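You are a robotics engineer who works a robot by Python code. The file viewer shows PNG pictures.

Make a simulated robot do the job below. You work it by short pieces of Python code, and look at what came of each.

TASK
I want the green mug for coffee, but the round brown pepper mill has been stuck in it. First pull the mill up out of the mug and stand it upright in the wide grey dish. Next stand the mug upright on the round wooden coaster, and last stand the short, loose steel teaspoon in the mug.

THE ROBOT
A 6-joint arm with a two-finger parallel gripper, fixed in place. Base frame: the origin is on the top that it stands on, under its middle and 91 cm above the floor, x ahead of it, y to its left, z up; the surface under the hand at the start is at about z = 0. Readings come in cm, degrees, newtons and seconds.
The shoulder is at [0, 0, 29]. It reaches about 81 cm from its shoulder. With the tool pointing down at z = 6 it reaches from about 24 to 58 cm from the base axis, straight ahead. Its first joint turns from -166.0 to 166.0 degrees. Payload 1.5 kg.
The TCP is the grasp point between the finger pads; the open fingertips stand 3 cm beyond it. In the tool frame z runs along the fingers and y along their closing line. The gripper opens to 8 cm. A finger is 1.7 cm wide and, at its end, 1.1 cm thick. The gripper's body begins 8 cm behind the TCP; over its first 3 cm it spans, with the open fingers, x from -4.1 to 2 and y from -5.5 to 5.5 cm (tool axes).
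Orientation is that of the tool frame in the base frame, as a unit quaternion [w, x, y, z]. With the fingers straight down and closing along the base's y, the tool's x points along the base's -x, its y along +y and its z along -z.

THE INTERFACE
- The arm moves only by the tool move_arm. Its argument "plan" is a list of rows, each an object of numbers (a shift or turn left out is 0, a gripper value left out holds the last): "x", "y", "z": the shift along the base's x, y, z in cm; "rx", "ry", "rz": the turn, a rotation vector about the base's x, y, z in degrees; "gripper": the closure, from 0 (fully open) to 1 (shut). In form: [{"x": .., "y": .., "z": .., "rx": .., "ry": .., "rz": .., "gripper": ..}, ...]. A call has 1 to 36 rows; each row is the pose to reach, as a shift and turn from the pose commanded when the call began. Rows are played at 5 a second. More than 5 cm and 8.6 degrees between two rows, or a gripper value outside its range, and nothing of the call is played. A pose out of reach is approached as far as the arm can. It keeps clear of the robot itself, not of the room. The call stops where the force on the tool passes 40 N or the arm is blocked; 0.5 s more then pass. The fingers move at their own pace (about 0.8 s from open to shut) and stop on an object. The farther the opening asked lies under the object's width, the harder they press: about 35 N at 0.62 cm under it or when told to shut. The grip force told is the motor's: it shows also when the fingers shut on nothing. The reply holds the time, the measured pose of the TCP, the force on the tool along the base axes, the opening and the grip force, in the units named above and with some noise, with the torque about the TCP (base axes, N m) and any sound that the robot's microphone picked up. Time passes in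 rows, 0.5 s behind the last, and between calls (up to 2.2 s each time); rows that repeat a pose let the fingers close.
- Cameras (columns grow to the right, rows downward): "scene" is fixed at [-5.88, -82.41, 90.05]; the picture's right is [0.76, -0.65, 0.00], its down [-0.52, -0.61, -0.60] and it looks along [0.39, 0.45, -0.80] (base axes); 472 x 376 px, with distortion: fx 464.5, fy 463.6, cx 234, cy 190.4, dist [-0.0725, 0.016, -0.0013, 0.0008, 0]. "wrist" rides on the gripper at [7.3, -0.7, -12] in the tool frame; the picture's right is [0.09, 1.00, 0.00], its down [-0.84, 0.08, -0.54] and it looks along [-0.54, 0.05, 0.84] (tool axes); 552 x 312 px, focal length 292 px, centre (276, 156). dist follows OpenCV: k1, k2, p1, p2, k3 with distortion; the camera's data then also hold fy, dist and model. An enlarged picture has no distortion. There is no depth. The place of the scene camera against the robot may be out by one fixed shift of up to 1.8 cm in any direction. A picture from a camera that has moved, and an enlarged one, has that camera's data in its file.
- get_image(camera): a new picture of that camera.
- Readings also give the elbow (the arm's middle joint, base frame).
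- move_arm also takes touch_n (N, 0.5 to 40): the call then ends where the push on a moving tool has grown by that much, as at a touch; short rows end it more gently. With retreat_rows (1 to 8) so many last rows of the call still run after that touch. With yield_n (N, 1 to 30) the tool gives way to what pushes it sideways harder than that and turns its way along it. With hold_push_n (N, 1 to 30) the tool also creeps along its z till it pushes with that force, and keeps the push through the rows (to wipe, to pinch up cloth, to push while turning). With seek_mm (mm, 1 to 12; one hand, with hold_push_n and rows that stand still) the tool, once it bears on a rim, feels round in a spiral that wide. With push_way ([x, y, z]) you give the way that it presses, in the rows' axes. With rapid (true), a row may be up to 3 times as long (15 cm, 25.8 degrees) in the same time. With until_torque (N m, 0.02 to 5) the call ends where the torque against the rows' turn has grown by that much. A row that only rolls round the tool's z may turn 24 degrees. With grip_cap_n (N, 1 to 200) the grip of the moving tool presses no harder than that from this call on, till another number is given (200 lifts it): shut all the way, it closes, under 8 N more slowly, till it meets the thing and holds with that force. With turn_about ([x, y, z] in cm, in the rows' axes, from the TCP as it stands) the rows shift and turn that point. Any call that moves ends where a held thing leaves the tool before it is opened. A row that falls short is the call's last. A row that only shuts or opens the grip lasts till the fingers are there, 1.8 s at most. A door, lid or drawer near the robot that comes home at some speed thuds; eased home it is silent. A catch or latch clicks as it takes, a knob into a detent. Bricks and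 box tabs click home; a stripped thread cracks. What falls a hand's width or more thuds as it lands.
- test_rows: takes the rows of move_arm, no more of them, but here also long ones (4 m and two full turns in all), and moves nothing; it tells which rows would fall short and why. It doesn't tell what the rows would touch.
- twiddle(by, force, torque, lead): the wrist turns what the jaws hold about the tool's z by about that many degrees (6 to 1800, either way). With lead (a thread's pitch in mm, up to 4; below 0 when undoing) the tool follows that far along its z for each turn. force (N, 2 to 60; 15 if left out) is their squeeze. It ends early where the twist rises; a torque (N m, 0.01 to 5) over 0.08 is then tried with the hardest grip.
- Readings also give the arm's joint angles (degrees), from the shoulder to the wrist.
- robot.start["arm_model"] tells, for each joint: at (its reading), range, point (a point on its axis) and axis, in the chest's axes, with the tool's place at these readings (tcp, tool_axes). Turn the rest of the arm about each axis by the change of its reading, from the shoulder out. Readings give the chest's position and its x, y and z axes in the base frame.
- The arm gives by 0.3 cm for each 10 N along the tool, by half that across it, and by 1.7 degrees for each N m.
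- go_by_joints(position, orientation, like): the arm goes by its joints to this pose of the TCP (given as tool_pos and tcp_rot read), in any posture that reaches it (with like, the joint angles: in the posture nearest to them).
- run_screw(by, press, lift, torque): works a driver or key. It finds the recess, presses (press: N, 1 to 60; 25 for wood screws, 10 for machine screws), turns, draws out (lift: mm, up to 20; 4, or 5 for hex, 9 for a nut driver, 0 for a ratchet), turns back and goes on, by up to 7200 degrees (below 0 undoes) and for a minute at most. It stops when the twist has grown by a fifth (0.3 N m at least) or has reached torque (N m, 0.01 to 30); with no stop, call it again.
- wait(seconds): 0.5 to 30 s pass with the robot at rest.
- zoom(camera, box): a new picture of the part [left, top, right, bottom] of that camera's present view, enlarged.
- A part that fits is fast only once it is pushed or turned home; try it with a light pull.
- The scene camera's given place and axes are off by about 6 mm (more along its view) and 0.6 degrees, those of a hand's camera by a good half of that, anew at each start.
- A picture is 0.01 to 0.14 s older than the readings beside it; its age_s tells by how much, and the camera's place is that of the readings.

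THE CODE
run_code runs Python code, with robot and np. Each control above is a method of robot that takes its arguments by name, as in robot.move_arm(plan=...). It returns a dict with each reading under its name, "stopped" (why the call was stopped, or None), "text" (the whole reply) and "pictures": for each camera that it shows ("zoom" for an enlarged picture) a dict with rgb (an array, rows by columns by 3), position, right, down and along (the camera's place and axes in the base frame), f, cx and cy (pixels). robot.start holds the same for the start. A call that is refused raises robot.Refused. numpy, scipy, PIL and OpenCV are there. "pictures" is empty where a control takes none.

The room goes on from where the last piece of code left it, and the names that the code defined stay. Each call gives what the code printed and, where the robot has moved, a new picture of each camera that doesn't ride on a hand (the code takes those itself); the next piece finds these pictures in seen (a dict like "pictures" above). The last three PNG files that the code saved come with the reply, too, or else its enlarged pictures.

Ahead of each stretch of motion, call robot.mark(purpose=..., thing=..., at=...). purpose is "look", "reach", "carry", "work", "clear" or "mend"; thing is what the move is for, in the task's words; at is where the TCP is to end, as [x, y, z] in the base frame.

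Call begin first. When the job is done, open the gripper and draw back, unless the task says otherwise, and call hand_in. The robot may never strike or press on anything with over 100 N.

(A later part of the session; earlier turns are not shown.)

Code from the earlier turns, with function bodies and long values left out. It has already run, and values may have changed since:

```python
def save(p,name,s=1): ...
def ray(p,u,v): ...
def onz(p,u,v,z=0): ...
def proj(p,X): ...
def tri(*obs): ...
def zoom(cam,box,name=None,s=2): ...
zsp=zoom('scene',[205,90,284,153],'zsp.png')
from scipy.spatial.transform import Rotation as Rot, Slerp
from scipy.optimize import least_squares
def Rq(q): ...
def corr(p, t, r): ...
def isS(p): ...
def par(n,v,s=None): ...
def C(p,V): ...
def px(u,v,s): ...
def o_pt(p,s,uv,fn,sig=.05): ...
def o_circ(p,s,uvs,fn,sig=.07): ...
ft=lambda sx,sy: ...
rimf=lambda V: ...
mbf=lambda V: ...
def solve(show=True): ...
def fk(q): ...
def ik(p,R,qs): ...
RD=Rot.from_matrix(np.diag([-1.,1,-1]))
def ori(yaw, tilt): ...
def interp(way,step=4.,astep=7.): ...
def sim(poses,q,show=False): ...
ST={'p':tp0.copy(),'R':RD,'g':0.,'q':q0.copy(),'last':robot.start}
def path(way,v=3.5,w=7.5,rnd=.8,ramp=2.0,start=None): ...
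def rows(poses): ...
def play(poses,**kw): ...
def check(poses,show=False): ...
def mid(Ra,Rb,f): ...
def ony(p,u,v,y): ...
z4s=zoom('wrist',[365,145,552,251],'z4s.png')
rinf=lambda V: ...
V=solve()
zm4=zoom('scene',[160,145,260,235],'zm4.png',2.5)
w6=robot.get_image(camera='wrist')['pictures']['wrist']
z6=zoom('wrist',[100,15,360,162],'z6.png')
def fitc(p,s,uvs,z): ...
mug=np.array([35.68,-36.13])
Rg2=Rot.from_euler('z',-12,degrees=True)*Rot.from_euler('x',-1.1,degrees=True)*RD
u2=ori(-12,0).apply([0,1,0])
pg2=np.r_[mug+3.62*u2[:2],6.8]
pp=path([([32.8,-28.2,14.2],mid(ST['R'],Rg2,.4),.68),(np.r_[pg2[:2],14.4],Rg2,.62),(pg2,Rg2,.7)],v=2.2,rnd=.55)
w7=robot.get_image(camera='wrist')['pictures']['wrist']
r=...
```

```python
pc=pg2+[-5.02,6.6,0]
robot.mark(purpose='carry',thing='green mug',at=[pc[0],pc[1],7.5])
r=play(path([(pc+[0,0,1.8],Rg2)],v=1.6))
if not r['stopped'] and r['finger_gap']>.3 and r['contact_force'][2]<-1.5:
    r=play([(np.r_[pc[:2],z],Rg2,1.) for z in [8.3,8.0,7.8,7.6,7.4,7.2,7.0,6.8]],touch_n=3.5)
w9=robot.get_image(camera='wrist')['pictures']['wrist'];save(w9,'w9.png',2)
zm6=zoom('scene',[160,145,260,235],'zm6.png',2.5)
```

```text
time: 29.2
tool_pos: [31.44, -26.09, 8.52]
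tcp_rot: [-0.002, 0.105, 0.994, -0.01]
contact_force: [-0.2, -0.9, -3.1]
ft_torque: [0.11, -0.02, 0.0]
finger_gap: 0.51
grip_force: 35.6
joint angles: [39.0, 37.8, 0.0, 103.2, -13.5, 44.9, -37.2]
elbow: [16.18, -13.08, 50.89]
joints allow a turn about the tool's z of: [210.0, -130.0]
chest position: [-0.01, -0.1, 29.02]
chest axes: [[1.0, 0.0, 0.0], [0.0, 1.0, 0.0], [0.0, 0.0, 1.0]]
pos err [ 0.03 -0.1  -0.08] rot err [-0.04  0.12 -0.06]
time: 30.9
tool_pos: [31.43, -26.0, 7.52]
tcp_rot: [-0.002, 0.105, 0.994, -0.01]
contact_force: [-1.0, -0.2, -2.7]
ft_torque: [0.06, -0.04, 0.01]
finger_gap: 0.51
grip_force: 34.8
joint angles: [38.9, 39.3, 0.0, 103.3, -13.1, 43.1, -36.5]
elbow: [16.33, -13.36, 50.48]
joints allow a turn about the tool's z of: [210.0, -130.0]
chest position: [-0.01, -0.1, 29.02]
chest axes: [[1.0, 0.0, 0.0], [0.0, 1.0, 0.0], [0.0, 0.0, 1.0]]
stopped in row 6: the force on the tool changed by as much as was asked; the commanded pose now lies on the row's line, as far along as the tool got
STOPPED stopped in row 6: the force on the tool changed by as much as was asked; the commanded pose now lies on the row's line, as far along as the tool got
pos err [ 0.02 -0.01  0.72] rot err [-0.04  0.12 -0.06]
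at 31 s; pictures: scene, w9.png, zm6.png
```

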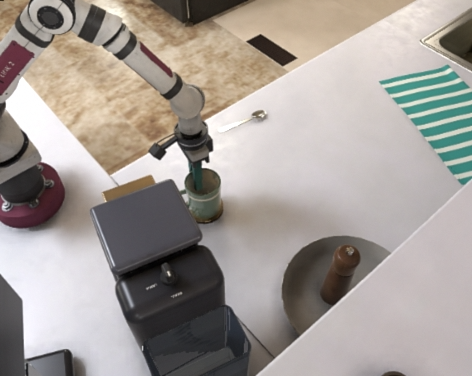

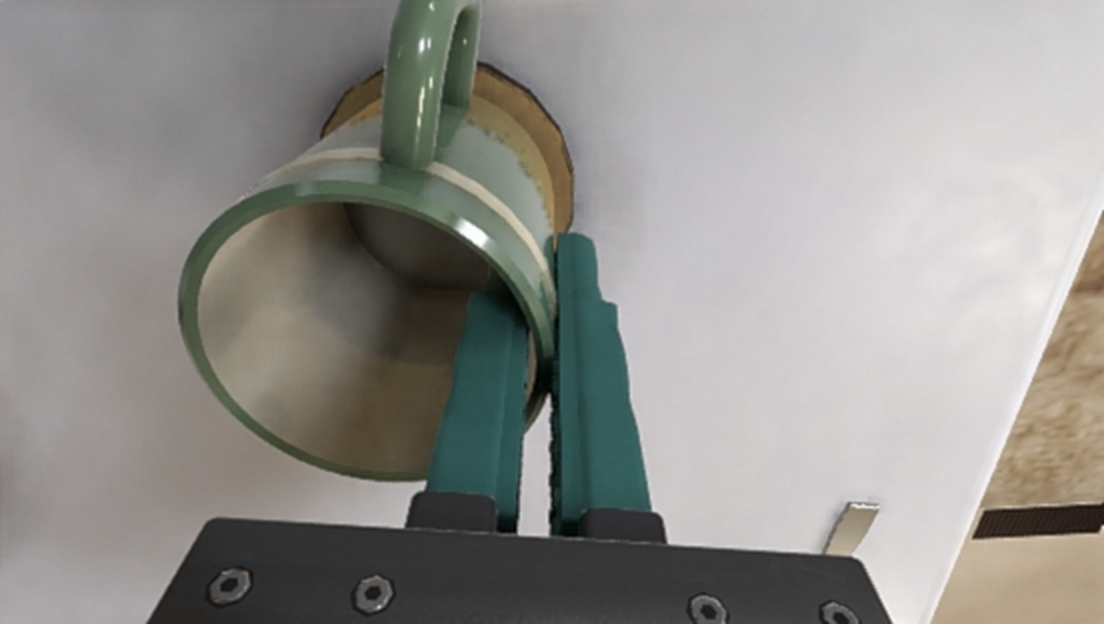

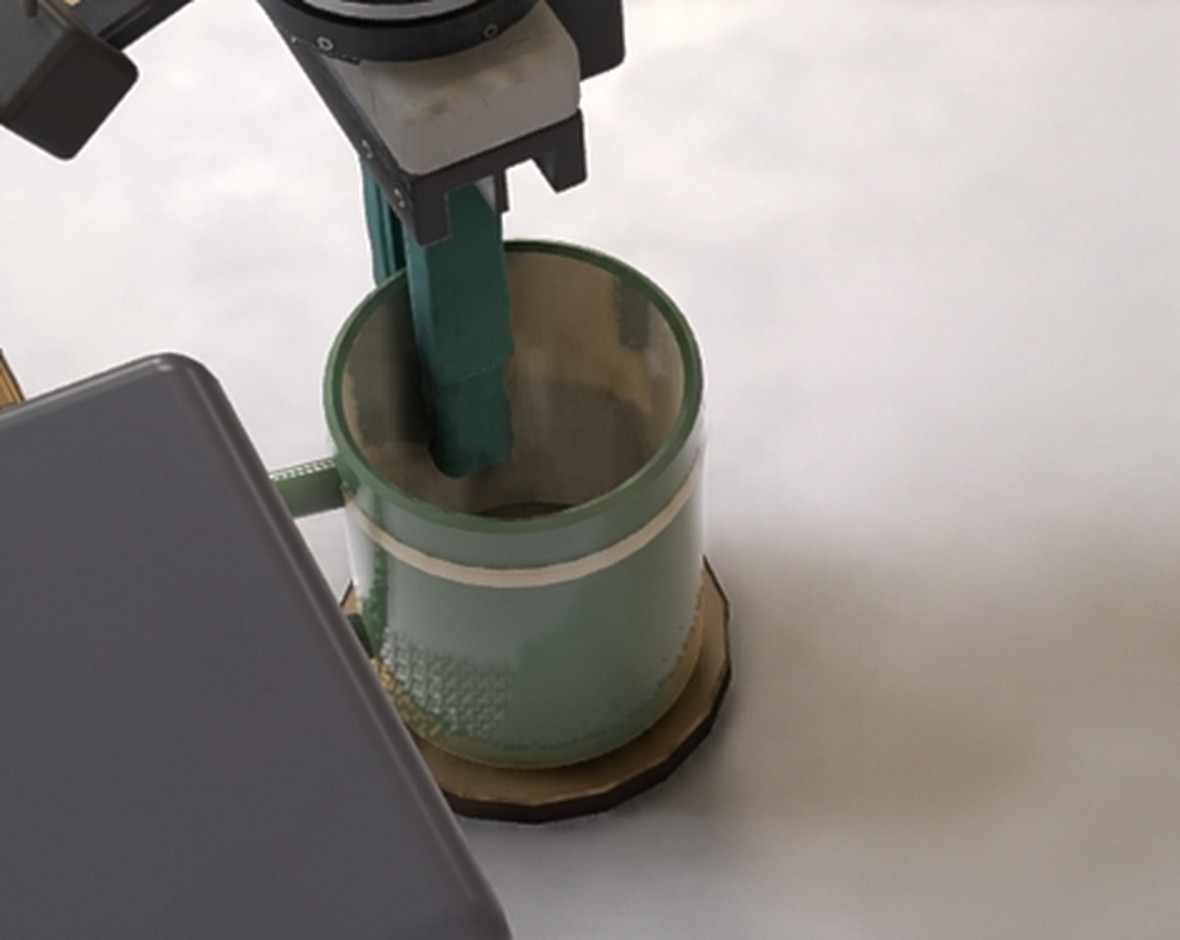

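```python
ST['p']=np.r_[pc[:2],7.52];ST['R']=Rg2;ST['g']=1.
zc=C(zsp,V);ea=(onz(zc,181/2,513/2,.3)+onz(zc,149/2,470/2,.3))/2
zc=C(z4s,V);eb=(onz(zc,886/2,45/2,.3)+onz(zc,959/2,57/2,.3))/2
se=(ea+eb)/2;sd=V['bc']-se;sd[2]=0;sd/=np.linalg.norm(sd);syaw=np.degrees(np.arctan2(sd[1],sd[0]))
print(ea,eb,syaw)
Rs=ori(syaw,0);ps=se+1.6*sd;ps[2]=3.0
a=np.r_[pc[:2],7.43];up=np.r_[pc[:2],14.6]
robot.mark(purpose='clear',thing='green mug',at=up.tolist())
r=play([(a,Rg2,1.),(a,Rg2,.72)]+path([(up,Rg2,.68)],start=(a,Rg2,.72),v=2.8,ramp=1.5))
robot.mark(purpose='reach',thing='teaspoon',at=ps.tolist())
r=play(path([(up+[4,3,0],mid(Rg2,Rs,.3),.62),(ps+[0,0,3],Rs,.56)],v=3.8,ramp=2));r10=r
w10=robot.get_image(camera='wrist')['pictures']['wrist'];save(w10,'w10.png',2)
z10=zoom('wrist',[130,85,430,255],'z10.png')
zm7=zoom('scene',[160,145,260,235],'zm7.png',2.5)
```

```text
[ 49.09 -12.4    0.3 ] [ 49.09 -12.3    0.3 ] -11.121110165669318
time: 32.8
tool_pos: [31.46, -26.0, 14.45]
tcp_rot: [-0.002, 0.106, 0.994, -0.012]
contact_force: [0.6, -0.2, -0.3]
ft_torque: [0.02, -0.05, -0.01]
finger_gap: 2.54
grip_force: 0.1
joint angles: [38.9, 30.4, 0.0, 101.3, -16.4, 55.7, -40.6]
elbow: [13.99, -11.16, 53.18]
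joints allow a turn about the tool's z of: [210.0, -130.0]
chest position: [-0.01, -0.1, 29.02]
chest axes: [[1.0, 0.0, 0.0], [0.0, 1.0, 0.0], [0.0, 0.0, 1.0]]
pos err [ 0.05 -0.01 -0.15] rot err [-0.27  0.14 -0.17]
time: 35.0
tool_pos: [50.8, -12.38, 5.94]
tcp_rot: [-0.003, 0.098, 0.995, -0.002]
contact_force: [0.9, 0.2, 0.4]
ft_torque: [0.0, 0.02, 0.0]
finger_gap: 3.42
grip_force: 0.1
joint angles: [13.7, 59.7, 0.0, 64.0, -18.5, 66.2, -20.3]
elbow: [26.7, -6.56, 41.34]
joints allow a turn about the tool's z of: [190.0, -150.0]
chest position: [-0.01, -0.1, 29.02]
chest axes: [[1.0, 0.0, 0.0], [0.0, 1.0, 0.0], [0.0, 0.0, 1.0]]
pos err [ 0.14  0.28 -0.06] rot err [-0.19  0.36 -0.13]
at 35 s; pictures: scene, w10.png, z10.png, zm7.png
```

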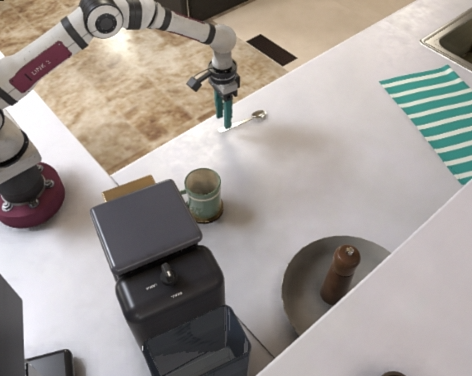

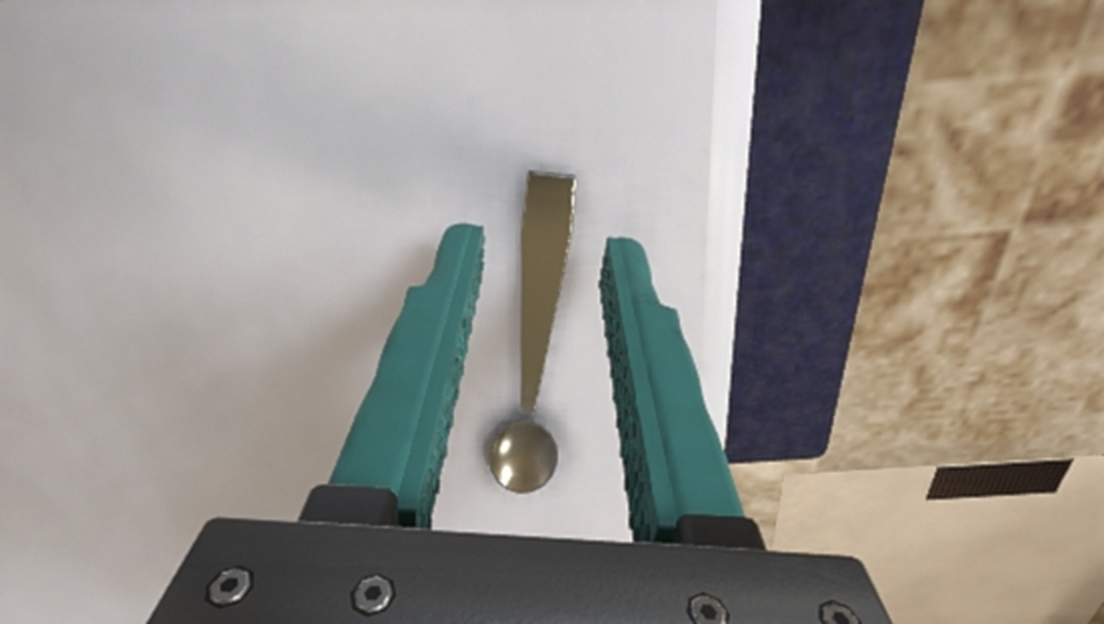

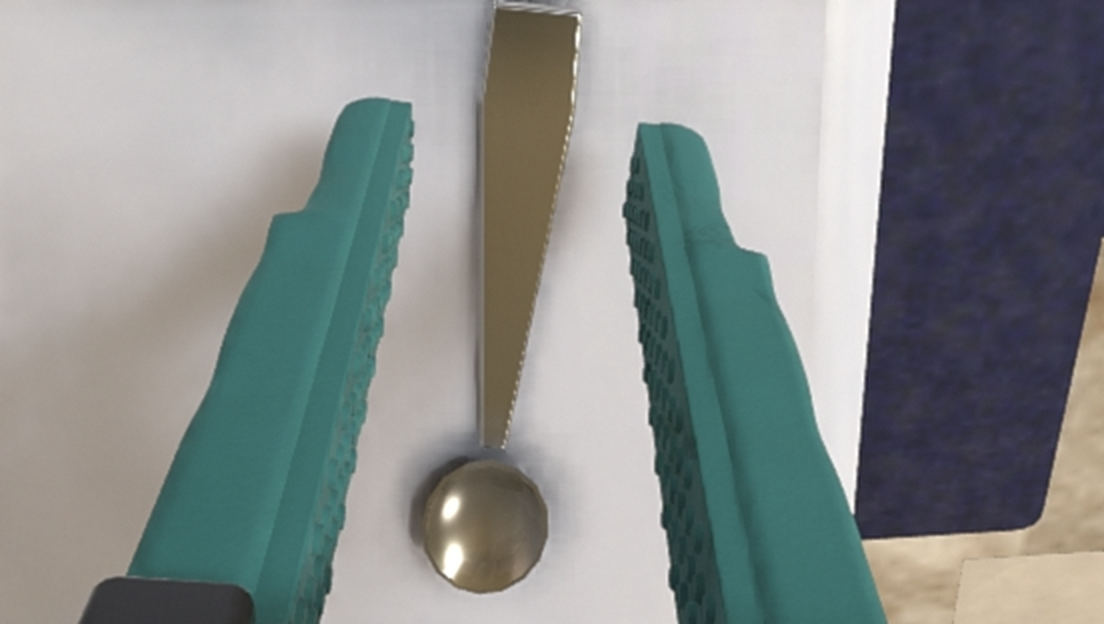

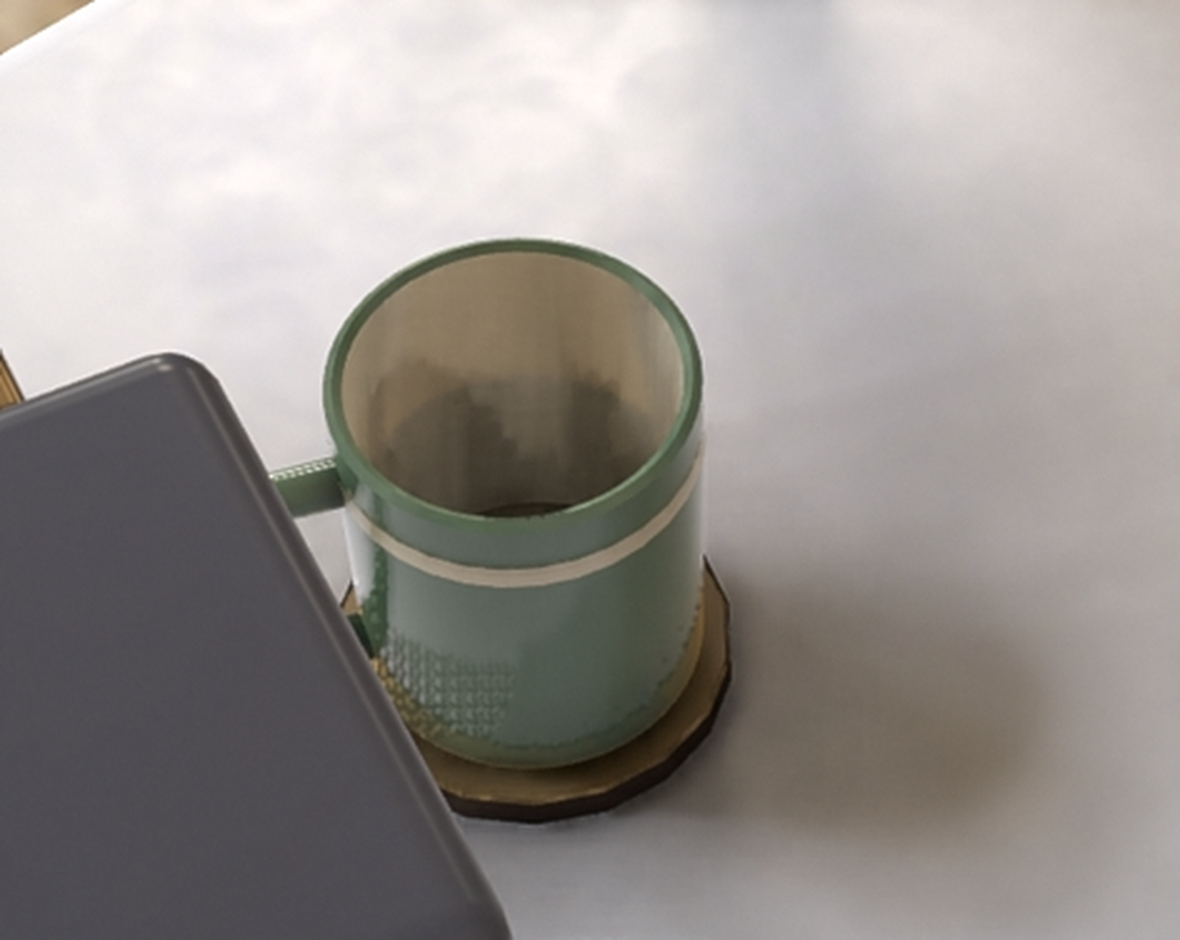

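```python
zc=C(z10,V)
E=[onz(zc,u/2,v/2,.3) for u,v in [(496,9),(580,15),(485,100),(575,108),(484,446),(504,448)]]
for i in (0,2,4): print((E[i]+E[i+1])/2,np.linalg.norm(E[i]-E[i+1]).round(2))
print('tip',onz(zc,480/2,593/2,.7))
print('cam pos',w10['position'],'from reading',np.array(r10['tool_pos'])+Rq(r10['tcp_rot']).apply([7.3,-.7,-12]))
print('rim',fitc(zm7,2.5,[(323,390),(345,315),(420,257),(515,237),(605,256),(675,310),(703,385),(680,460),(610,515),(520,532),(430,515),(355,465)],10.14))
dd=(E[4]+E[5]-E[0]-E[1]);print('yaw',np.degrees(np.arctan2(dd[1],dd[0])))
mc=np.array([30.62,-29.55])
tipT=np.array([-13.1,0,2.3])
for hz in (30,45,60):
    Ri=ori(hz,-68);h=np.array([np.cos(np.radians(hz)),np.sin(np.radians(hz)),0])
    pin=np.r_[mc,1.4]+1.0*h-Ri.apply(tipT)
    t=path([(ps+[-1,0,8],Rs),(pin+[0,0,11.5],Ri),(pin,Ri)])
    print(hz,pin);check(t,hz==45)
```

```text
[ 49.35 -12.1    0.3 ] 1.47
[ 51.07 -12.42   0.3 ] 1.66
[ 59.35 -14.11   0.3 ] 0.45
tip [ 63.69 -14.98   0.7 ]
cam pos [ 43.57 -11.62  17.86] from reading [ 43.58 -11.6   17.98]
rim (array([ 30.67, -29.68,   3.97]), 0.13)
yaw -11.36508601230719
30 [ 29.08 -30.44  14.41]
18 rows; ik err 0.0 max joint step [ 1.  4.  0.  4.  9. 10.  9.] end [ 23.  64.   0.  67. -92. 124. -80.]
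every row is in reach
45 [ 29.37 -30.8   14.41]
[ 50.5 -12.7   6.8] [ 14.  58.   0.  65. -18.  66. -21.] 0.0
[ 49.9 -12.9   9. ] [ 14.  55.   0.  66. -20.  69. -23.] 0.0
[ 48.7 -13.6  11.3] [ 15.  53.   0.  66. -23.  76. -26.] 0.0
[ 47.2 -14.9  12.8] [ 15.  53.   0.  63. -30.  84. -33.] 0.0
[ 45.5 -16.4  14.1] [ 16.  53.   0.  61. -37.  93. -40.] 0.0
[ 43.8 -17.9  15.3] [ 16.  54.   0.  59. -44. 101. -47.] 0.0
[ 42.1 -19.4  16.5] [ 16.  54.   0.  58. -52. 107. -54.] 0.0
[ 40.4 -20.9  17.8] [ 17.  54.   0.  58. -59. 112. -62.] 0.0
[ 38.7 -22.4  19. ] [ 17.  53.   0.  59. -66. 116. -68.] 0.0
[ 37.  -23.9  20.3] [ 17.  52.   0.  62. -72. 119. -73.] 0.0
[ 35.4 -25.4  21.5] [ 18.  51.   0.  65. -78. 120. -78.] 0.0
[ 33.7 -27.   22.7] [ 18.  49.   0.  70. -84. 120. -81.] 0.0
[ 32.  -28.4  23.9] [ 19.  47.   0.  75. -89. 119. -83.] 0.0
[ 30.5 -29.8  24.6] [ 19.  45.   0.  80. -93. 117. -84.] 0.0
[ 29.6 -30.6  23.7] [ 20.  46.   0.  83. -94. 115. -82.] 0.0
[ 29.4 -30.8  21. ] [ 20.  49.   0.  85. -94. 112. -78.] 0.0
[ 29.4 -30.8  17.7] [ 20.  53.   0.  84. -92. 109. -73.] 0.0
[ 29.4 -30.8  15.2] [ 20.  56.   0.  84. -91. 107. -70.] 0.0
[ 29.4 -30.8  14.4] [ 20.  57.   0.  83. -91. 106. -69.] 0.0
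19 rows; ik err 0.0 max joint step [1. 4. 0. 5. 7. 9. 7.] end [ 20.  57.   0.  83. -91. 106. -69.]
every row is in reach
60 [ 29.73 -31.09  14.41]
20 rows; ik err 0.0 max joint step [1. 5. 0. 6. 7. 7. 6.] end [ 18.  51.   0.  98. -96.  92. -58.]
every row is in reach
at 35 s; pictures: scene
```

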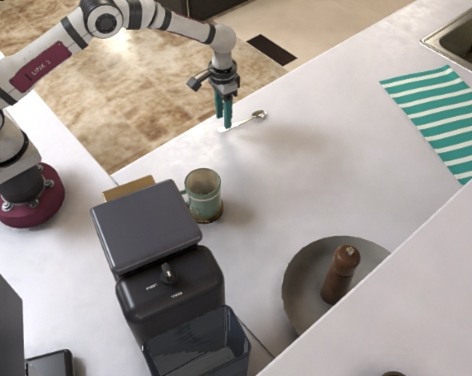

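```python
xy=ST['p'][:2]+[.05,.06]
robot.mark(purpose='reach',thing='teaspoon',at=[50.9,-12.4,3.0])
zs=[5.5,5.0,4.5,4.05,3.7,3.45,3.3,3.15,3.0,2.85,2.7,2.55,2.4]
r=play([(np.r_[xy,z],Rs,.64) for z in zs],touch_n=2.5);r11=r
z11=zoom('wrist',[180,80,370,187],'z11.png')
zs11=zoom('scene',[200,90,279,153],'zs11.png')
```

```text
time: 37.7
tool_pos: [50.75, -12.66, 3.05]
tcp_rot: [-0.002, 0.098, 0.995, -0.002]
contact_force: [-0.9, 0.8, 0.3]
ft_torque: [0.02, 0.0, 0.04]
finger_gap: 2.86
grip_force: 0.0
joint angles: [13.8, 63.2, 0.0, 63.5, -17.2, 62.5, -19.2]
elbow: [27.5, -6.72, 39.85]
joints allow a turn about the tool's z of: [190.0, -150.0]
chest position: [-0.01, -0.1, 29.02]
chest axes: [[1.0, 0.0, 0.0], [0.0, 1.0, 0.0], [0.0, 0.0, 1.0]]
stopped in row 11: the force on the tool changed by as much as was asked; the commanded pose now lies on the row's line, as far along as the tool got
STOPPED stopped in row 11: the force on the tool changed by as much as was asked; the commanded pose now lies on the row's line, as far along as the tool got
pos err [ 0.04 -0.06  0.65] rot err [-0.21  0.25 -0.13]
at 38 s; pictures: scene, z11.png, zs11.png
```

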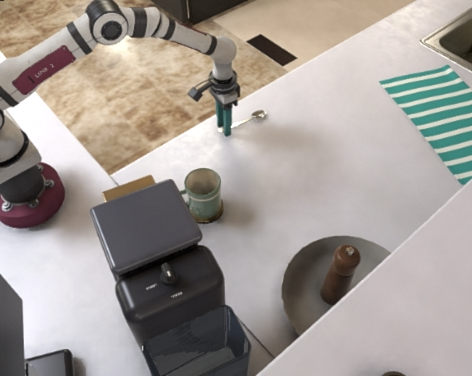

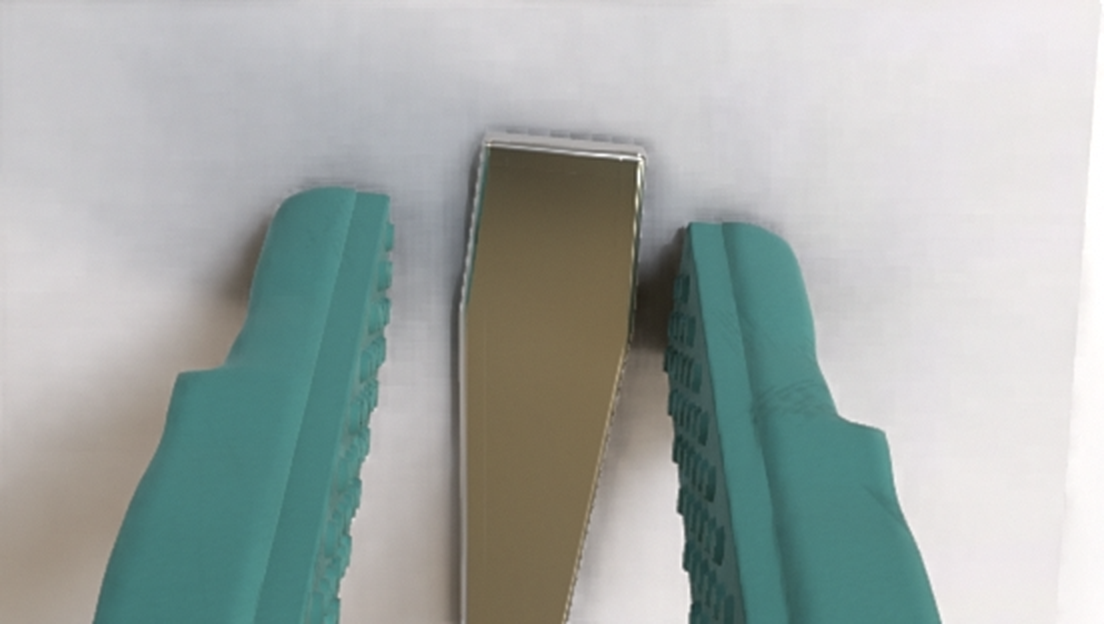

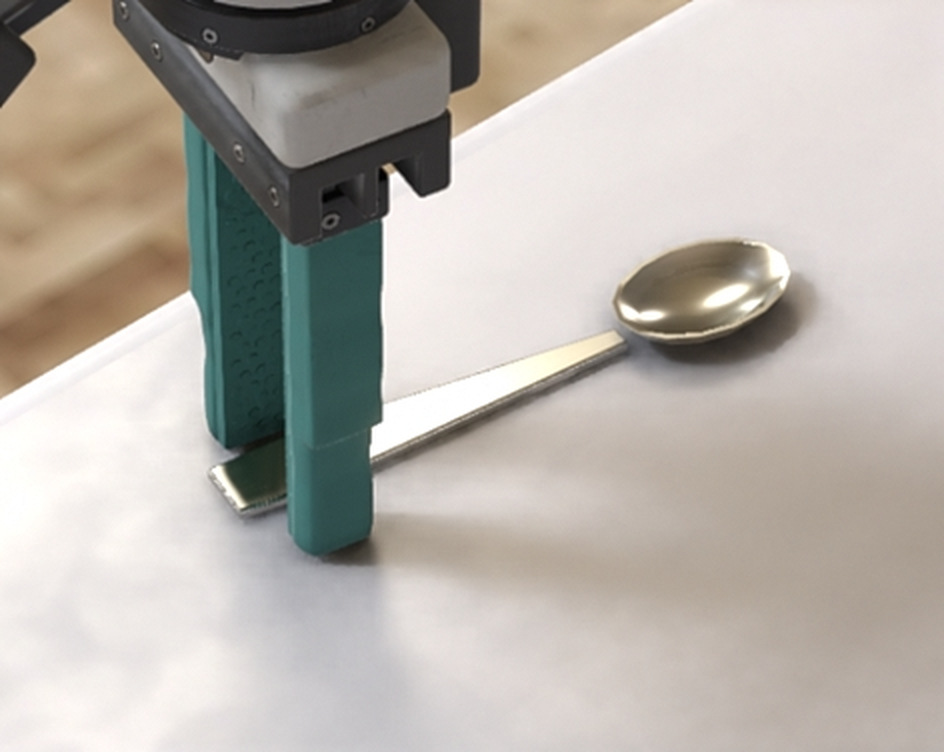

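```python
ST['p']=np.r_[xy,3.05];ST['R']=Rs;ST['g']=.64
a=ST['p']+[.06,.17,-.04]
r=play([(a,Rs,.72),(a,Rs,1.)])
if 1.1<r['finger_gap']<1.9:
    robot.mark(purpose='carry',thing='teaspoon',at=[29.4,-30.8,14.4])
    r=play(path([(a+[0,0,2.5],Rs)],v=1.3,ramp=1.5));r12=r
z12=zoom('wrist',[130,85,430,255],'z12.png')
zs12=zoom('scene',[200,85,279,148],'zs12.png')
w12=robot.get_image(camera='wrist')['pictures']['wrist'];save(w12,'w12.png',2)
```

```text
time: 38.3
tool_pos: [50.97, -12.46, 2.98]
tcp_rot: [-0.002, 0.098, 0.995, -0.002]
contact_force: [-0.8, 0.9, -0.1]
ft_torque: [-0.01, 0.02, 0.01]
finger_gap: 1.67
grip_force: 34.8
joint angles: [13.6, 63.4, 0.0, 63.1, -17.3, 62.7, -19.1]
elbow: [27.21, -6.74, 39.83]
joints allow a turn about the tool's z of: [190.0, -150.0]
chest position: [-0.01, -0.1, 29.02]
chest axes: [[1.0, 0.0, 0.0], [0.0, 1.0, 0.0], [0.0, 0.0, 1.0]]
pos err [ 0.2  -0.03 -0.03] rot err [-0.21  0.25 -0.13]
time: 39.6
tool_pos: [50.94, -12.39, 5.48]
tcp_rot: [-0.001, 0.097, 0.995, -0.002]
contact_force: [0.0, -0.1, 0.0]
ft_torque: [0.04, 0.06, -0.03]
finger_gap: 1.67
grip_force: 34.2
joint angles: [13.6, 60.4, 0.0, 63.7, -18.3, 65.8, -20.1]
elbow: [26.94, -6.3, 41.4]
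joints allow a turn about the tool's z of: [190.0, -150.0]
chest position: [-0.01, -0.1, 29.02]
chest axes: [[1.0, 0.0, 0.0], [0.0, 1.0, 0.0], [0.0, 0.0, 1.0]]
pos err [ 0.17  0.04 -0.03] rot err [-0.22  0.14 -0.01]
at 40 s; pictures: scene, z12.png, zs12.png, w12.png
```

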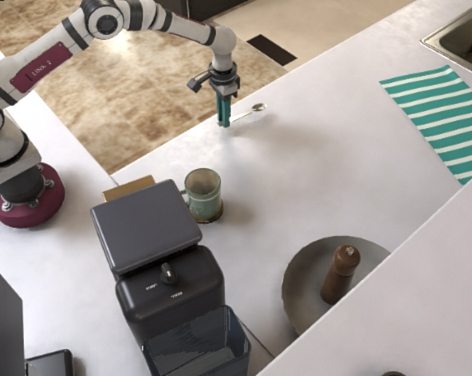

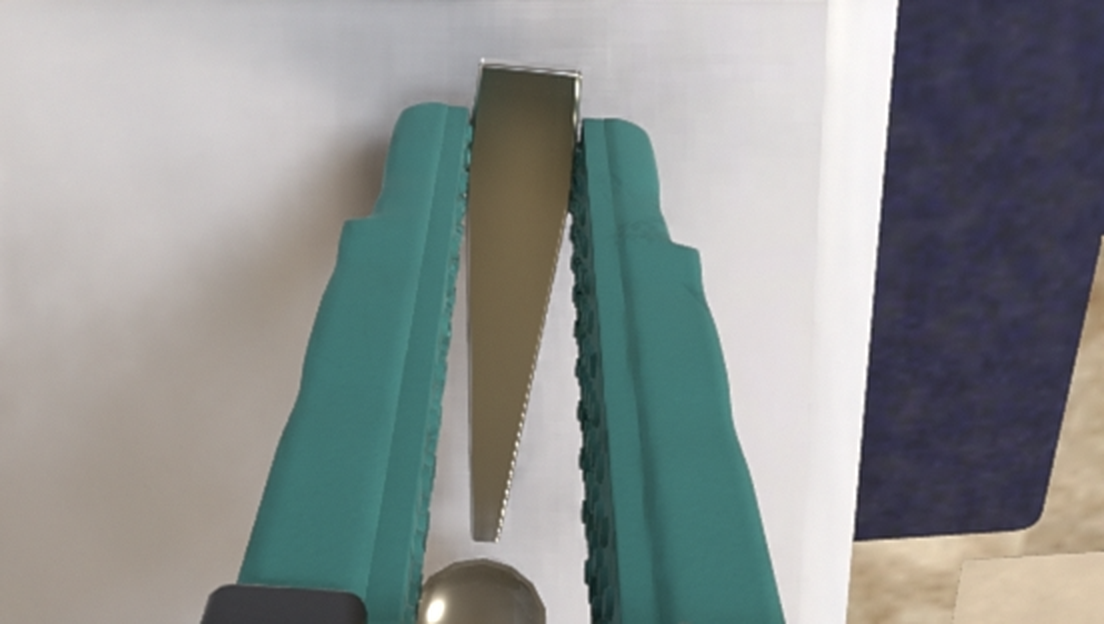

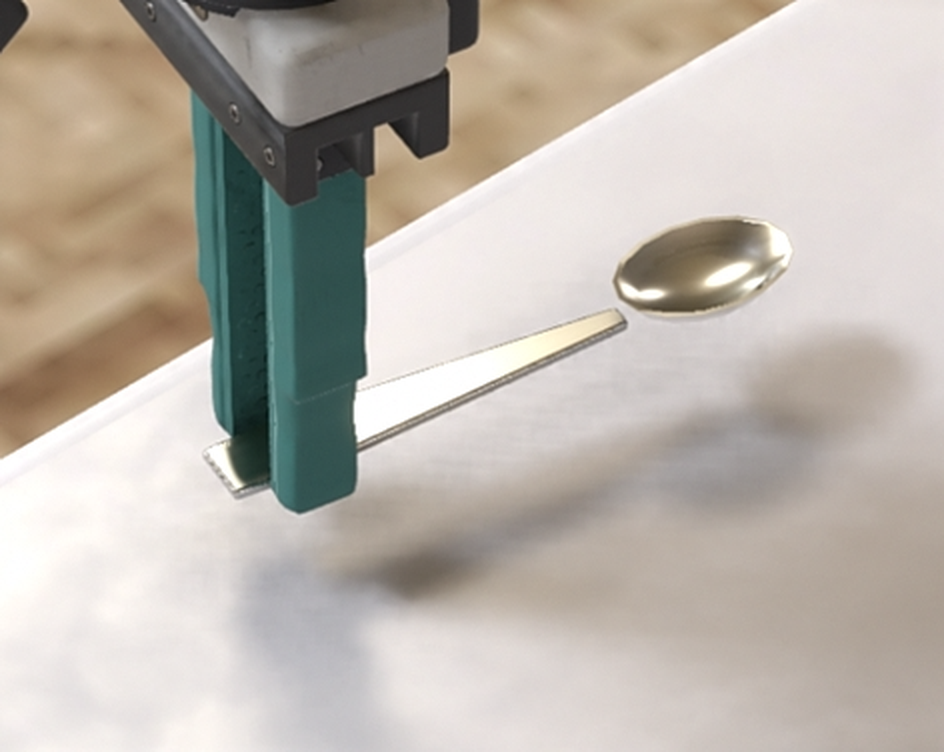

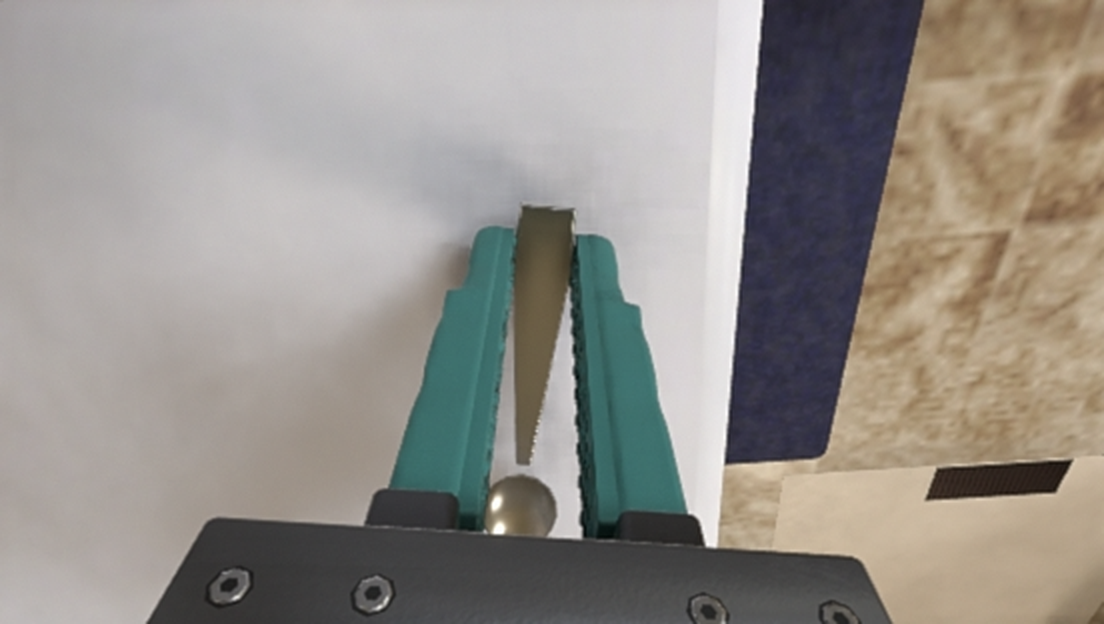

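```python
tipT=np.array([-13.0,0,2.3]);hz=45;mc=np.array([30.64,-29.55])
Ri=ori(hz,-68);h=np.array([np.cos(np.radians(hz)),np.sin(np.radians(hz)),0])
pin=np.r_[mc,1.4]+1.15*h-Ri.apply(tipT)
pp=path([([43.5,-17.5,17.5],mid(Rs,Ri,.35)),(pin+[0,0,10.6],Ri)],v=3.2,w=6.5,rnd=2)
for p,R,g in pp:
    t=p+R.apply(tipT);print(p,'tip',t,np.hypot(*(t[:2]-mc)).round(1))
    assert t[2]>2.5 and (t[2]>11.3 or np.hypot(*(t[:2]-mc))>7)
# where the handle's back passes the rim at the end
b0=pin+Ri.apply([0,0,3.0]);dv=Ri.apply([-1,0,0]);b=b0+dv*(10.14-b0[2])/dv[2];print('handle at rim',(b[:2]-mc)@h[:2])
robot.mark(purpose='carry',thing='teaspoon',at=pin.tolist())
r=play(pp);r13=r
z13=zoom('wrist',[130,85,430,255],'z13.png')
zs13=zoom('scene',[140,120,270,230],'zs13.png')
```

```text
[ 50.4  -12.69   6.11] tip [ 63.14 -15.02   3.56] 35.6
[ 49.29 -13.47   7.91] tip [ 61.94 -15.27   4.6 ] 34.4
[ 47.81 -14.52  10.25] tip [ 60.23 -15.66   5.93] 32.7
[ 46.32 -15.61  12.48] tip [ 58.39 -16.12   7.15] 30.8
[ 44.83 -16.75  14.51] tip [ 56.42 -16.68   8.19] 28.8
[ 43.33 -17.95  16.26] tip [ 54.33 -17.37   8.99] 26.6
[ 41.81 -19.24  17.71] tip [ 52.11 -18.2    9.52] 24.3
[ 40.29 -20.59  18.9 ] tip [ 49.79 -19.17   9.85] 21.8
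[ 38.75 -22.    19.9 ] tip [ 47.36 -20.26  10.04] 19.1
[ 37.22 -23.43  20.8 ] tip [ 44.84 -21.45  10.2 ] 16.4
[ 35.68 -24.87  21.64] tip [ 42.26 -22.74  10.39] 13.5
[ 34.14 -26.32  22.46] tip [ 39.61 -24.11  10.65] 10.5
[ 32.6  -27.77  23.28] tip [ 36.92 -25.57  11.  ] 7.4
[ 31.06 -29.22  24.1 ] tip [ 34.19 -27.11  11.45] 4.3
[ 29.9  -30.31  24.71] tip [ 32.14 -28.32  11.85] 1.9
[ 29.52 -30.67  24.91] tip [ 31.45 -28.74  12.  ] 1.2
handle at rim -3.1361635336735794
time: 43.1
tool_pos: [29.57, -30.59, 24.88]
tcp_rot: [-0.517, -0.319, 0.765, -0.214]
contact_force: [0.4, -0.2, -1.0]
ft_torque: [-0.02, -0.02, 0.0]
finger_gap: 1.67
grip_force: 35.4
joint angles: [19.8, 44.6, 0.0, 83.3, -96.1, 116.1, -84.6]
elbow: [21.77, -7.92, 48.38]
joints allow a turn about the tool's z of: [250.0, -80.0]
chest position: [-0.01, -0.1, 29.02]
chest axes: [[1.0, 0.0, 0.0], [0.0, 1.0, 0.0], [0.0, 0.0, 1.0]]
pos err [ 0.05  0.08 -0.03] rot err [0.07 0.13 0.18]
at 43 s; pictures: scene, z13.png, zs13.png
```

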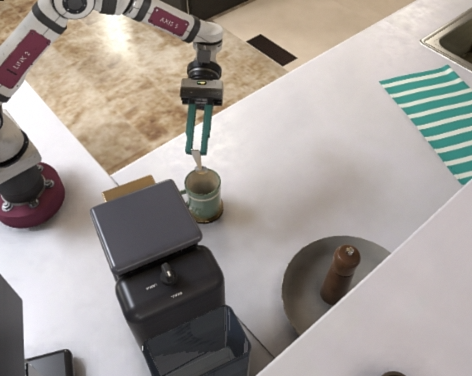

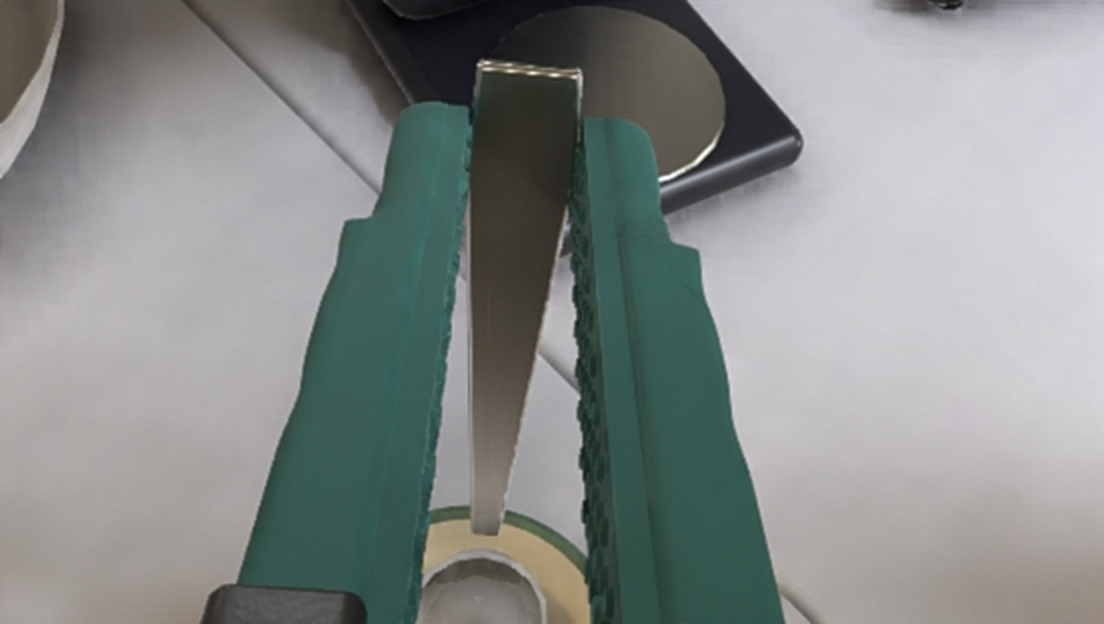

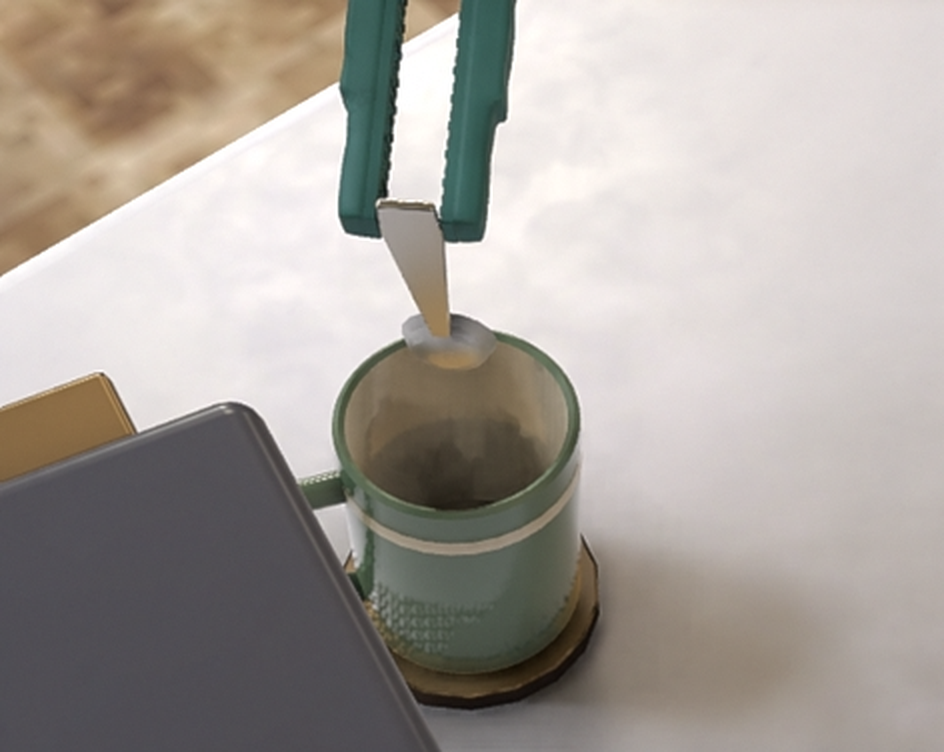

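```python
robot.mark(purpose='carry',thing='teaspoon',at=pin.tolist())
r=play(path([(pin+[0,0,1.1],Ri)],v=2.3))
if not r['stopped']:
    r=play([(pin+[0,0,z],Ri,1.) for z in [.8,.55,.35,.2,.05,-.1,-.25,-.4]],touch_n=1.5)
r14=r
z14=zoom('wrist',[130,85,430,255],'z14.png')
zs14=zoom('scene',[150,140,260,232],'zs14.png')
```

```text
time: 44.9
tool_pos: [29.67, -30.74, 15.35]
tcp_rot: [-0.516, -0.318, 0.765, -0.214]
contact_force: [-0.9, 0.7, 0.2]
ft_torque: [-0.01, 0.02, 0.01]
finger_gap: 1.67
grip_force: 34.6
joint angles: [19.7, 56.3, 0.0, 83.0, -91.2, 107.3, -70.5]
elbow: [25.15, -9.01, 43.5]
joints allow a turn about the tool's z of: [240.0, -100.0]
chest position: [-0.01, -0.1, 29.02]
chest axes: [[1.0, 0.0, 0.0], [0.0, 1.0, 0.0], [0.0, 0.0, 1.0]]
pos err [ 0.15 -0.07 -0.06] rot err [0.04 0.02 0.11]
time: 46.6
tool_pos: [29.7, -30.66, 14.52]
tcp_rot: [-0.517, -0.318, 0.766, -0.214]
contact_force: [-0.1, 0.1, 0.7]
ft_torque: [-0.03, 0.02, 0.0]
finger_gap: 1.67
grip_force: 35.0
joint angles: [19.7, 57.5, 0.0, 82.8, -90.9, 106.6, -69.3]
elbow: [25.41, -9.23, 42.64]
joints allow a turn about the tool's z of: [240.0, -100.0]
chest position: [-0.01, -0.1, 29.02]
chest axes: [[1.0, 0.0, 0.0], [0.0, 1.0, 0.0], [0.0, 0.0, 1.0]]
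stopped in row 6: the force on the tool changed by as much as was asked; the commanded pose now lies on the row's line, as far along as the tool got
STOPPED stopped in row 6: the force on the tool changed by as much as was asked; the commanded pose now lies on the row's line, as far along as the tool got
pos err [0.18 0.01 0.61] rot err [0.03 0.05 0.05]
at 47 s; pictures: scene, z14.png, zs14.png
```

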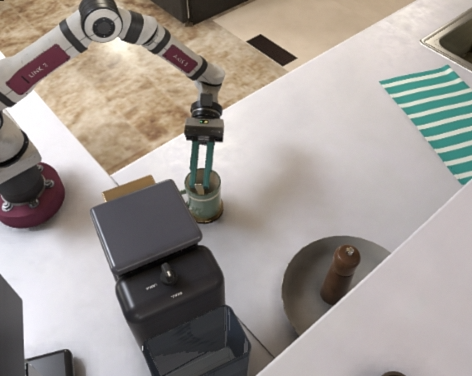

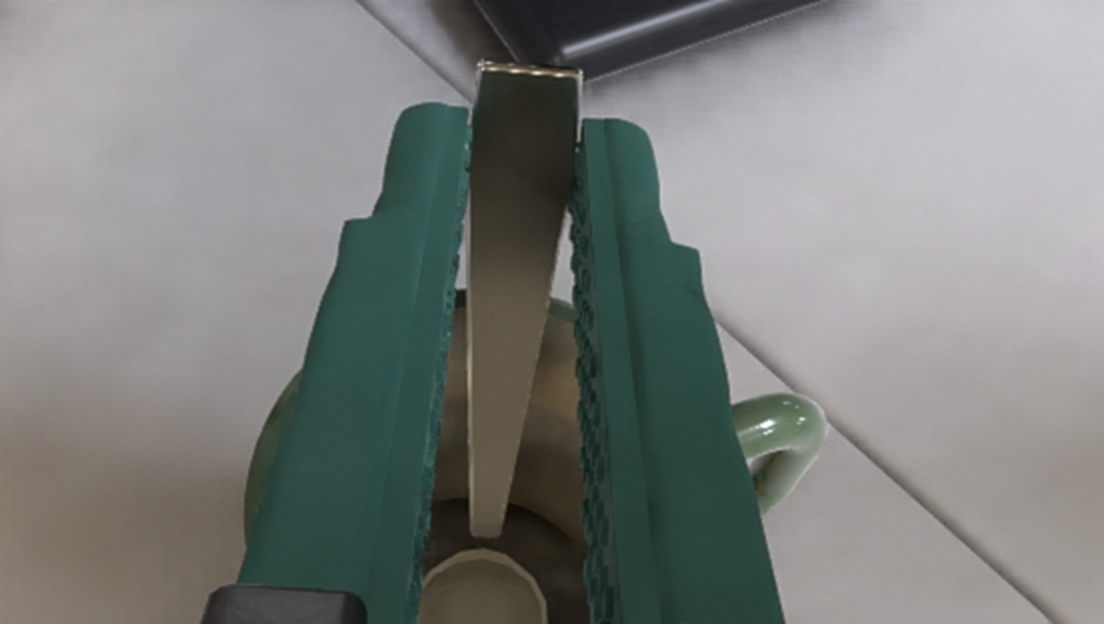

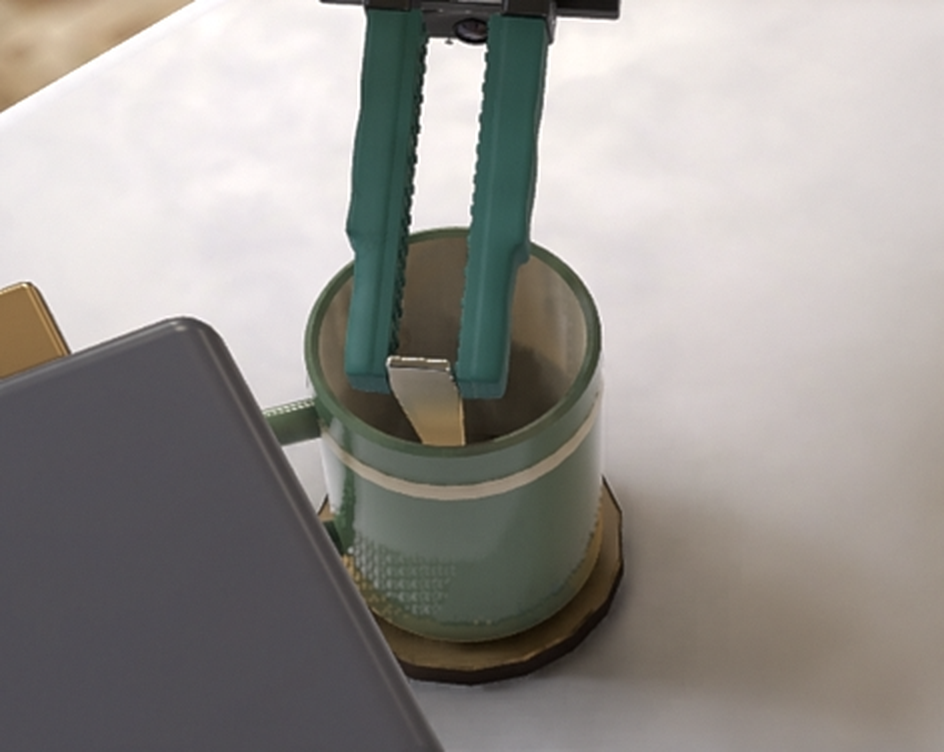

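```python
ST['p']=np.r_[pin[:2],14.52];ST['R']=Ri;ST['g']=1.
a=ST['p'].copy();ai=Ri.apply([0,0,1]);end=a-11*ai+[0,0,6]
robot.mark(purpose='clear',thing='teaspoon',at=end.tolist())
r=play([(a,Ri,.58)]+path([(a-3*ai+[0,0,.5],Ri,.45),(end,Ri,0.)],start=(a,Ri,.58),v=3))
zs15=zoom('scene',[150,140,260,232],'zs15.png')
w15=robot.get_image(camera='wrist')['pictures']['wrist'];save(w15,'w15.png',2)
zg2=zoom('scene',[250,190,420,340],'zg2.png')
print('knob predicted',proj(C(zg2,V),[37,-64.3,18.85])*2)
```

```text
time: 48.8
tool_pos: [36.88, -23.36, 24.54]
tcp_rot: [-0.516, -0.317, 0.766, -0.214]
contact_force: [-0.2, -0.5, 0.5]
ft_torque: [-0.01, 0.04, 0.02]
finger_gap: 7.83
grip_force: 0.0
joint angles: [9.6, 54.8, 0.0, 64.0, -103.2, 136.1, -99.4]
elbow: [26.12, -4.19, 43.91]
joints allow a turn about the tool's z of: [270.0, -70.0]
chest position: [-0.01, -0.1, 29.02]
chest axes: [[1.0, 0.0, 0.0], [0.0, 1.0, 0.0], [0.0, 0.0, 1.0]]
pos err [ 0.15  0.1  -0.1 ] rot err [ 0.01 -0.07 -0.01]
knob predicted [[544.32 294.45]]
at 49 s; pictures: scene, zs15.png, w15.png, zg2.png
```

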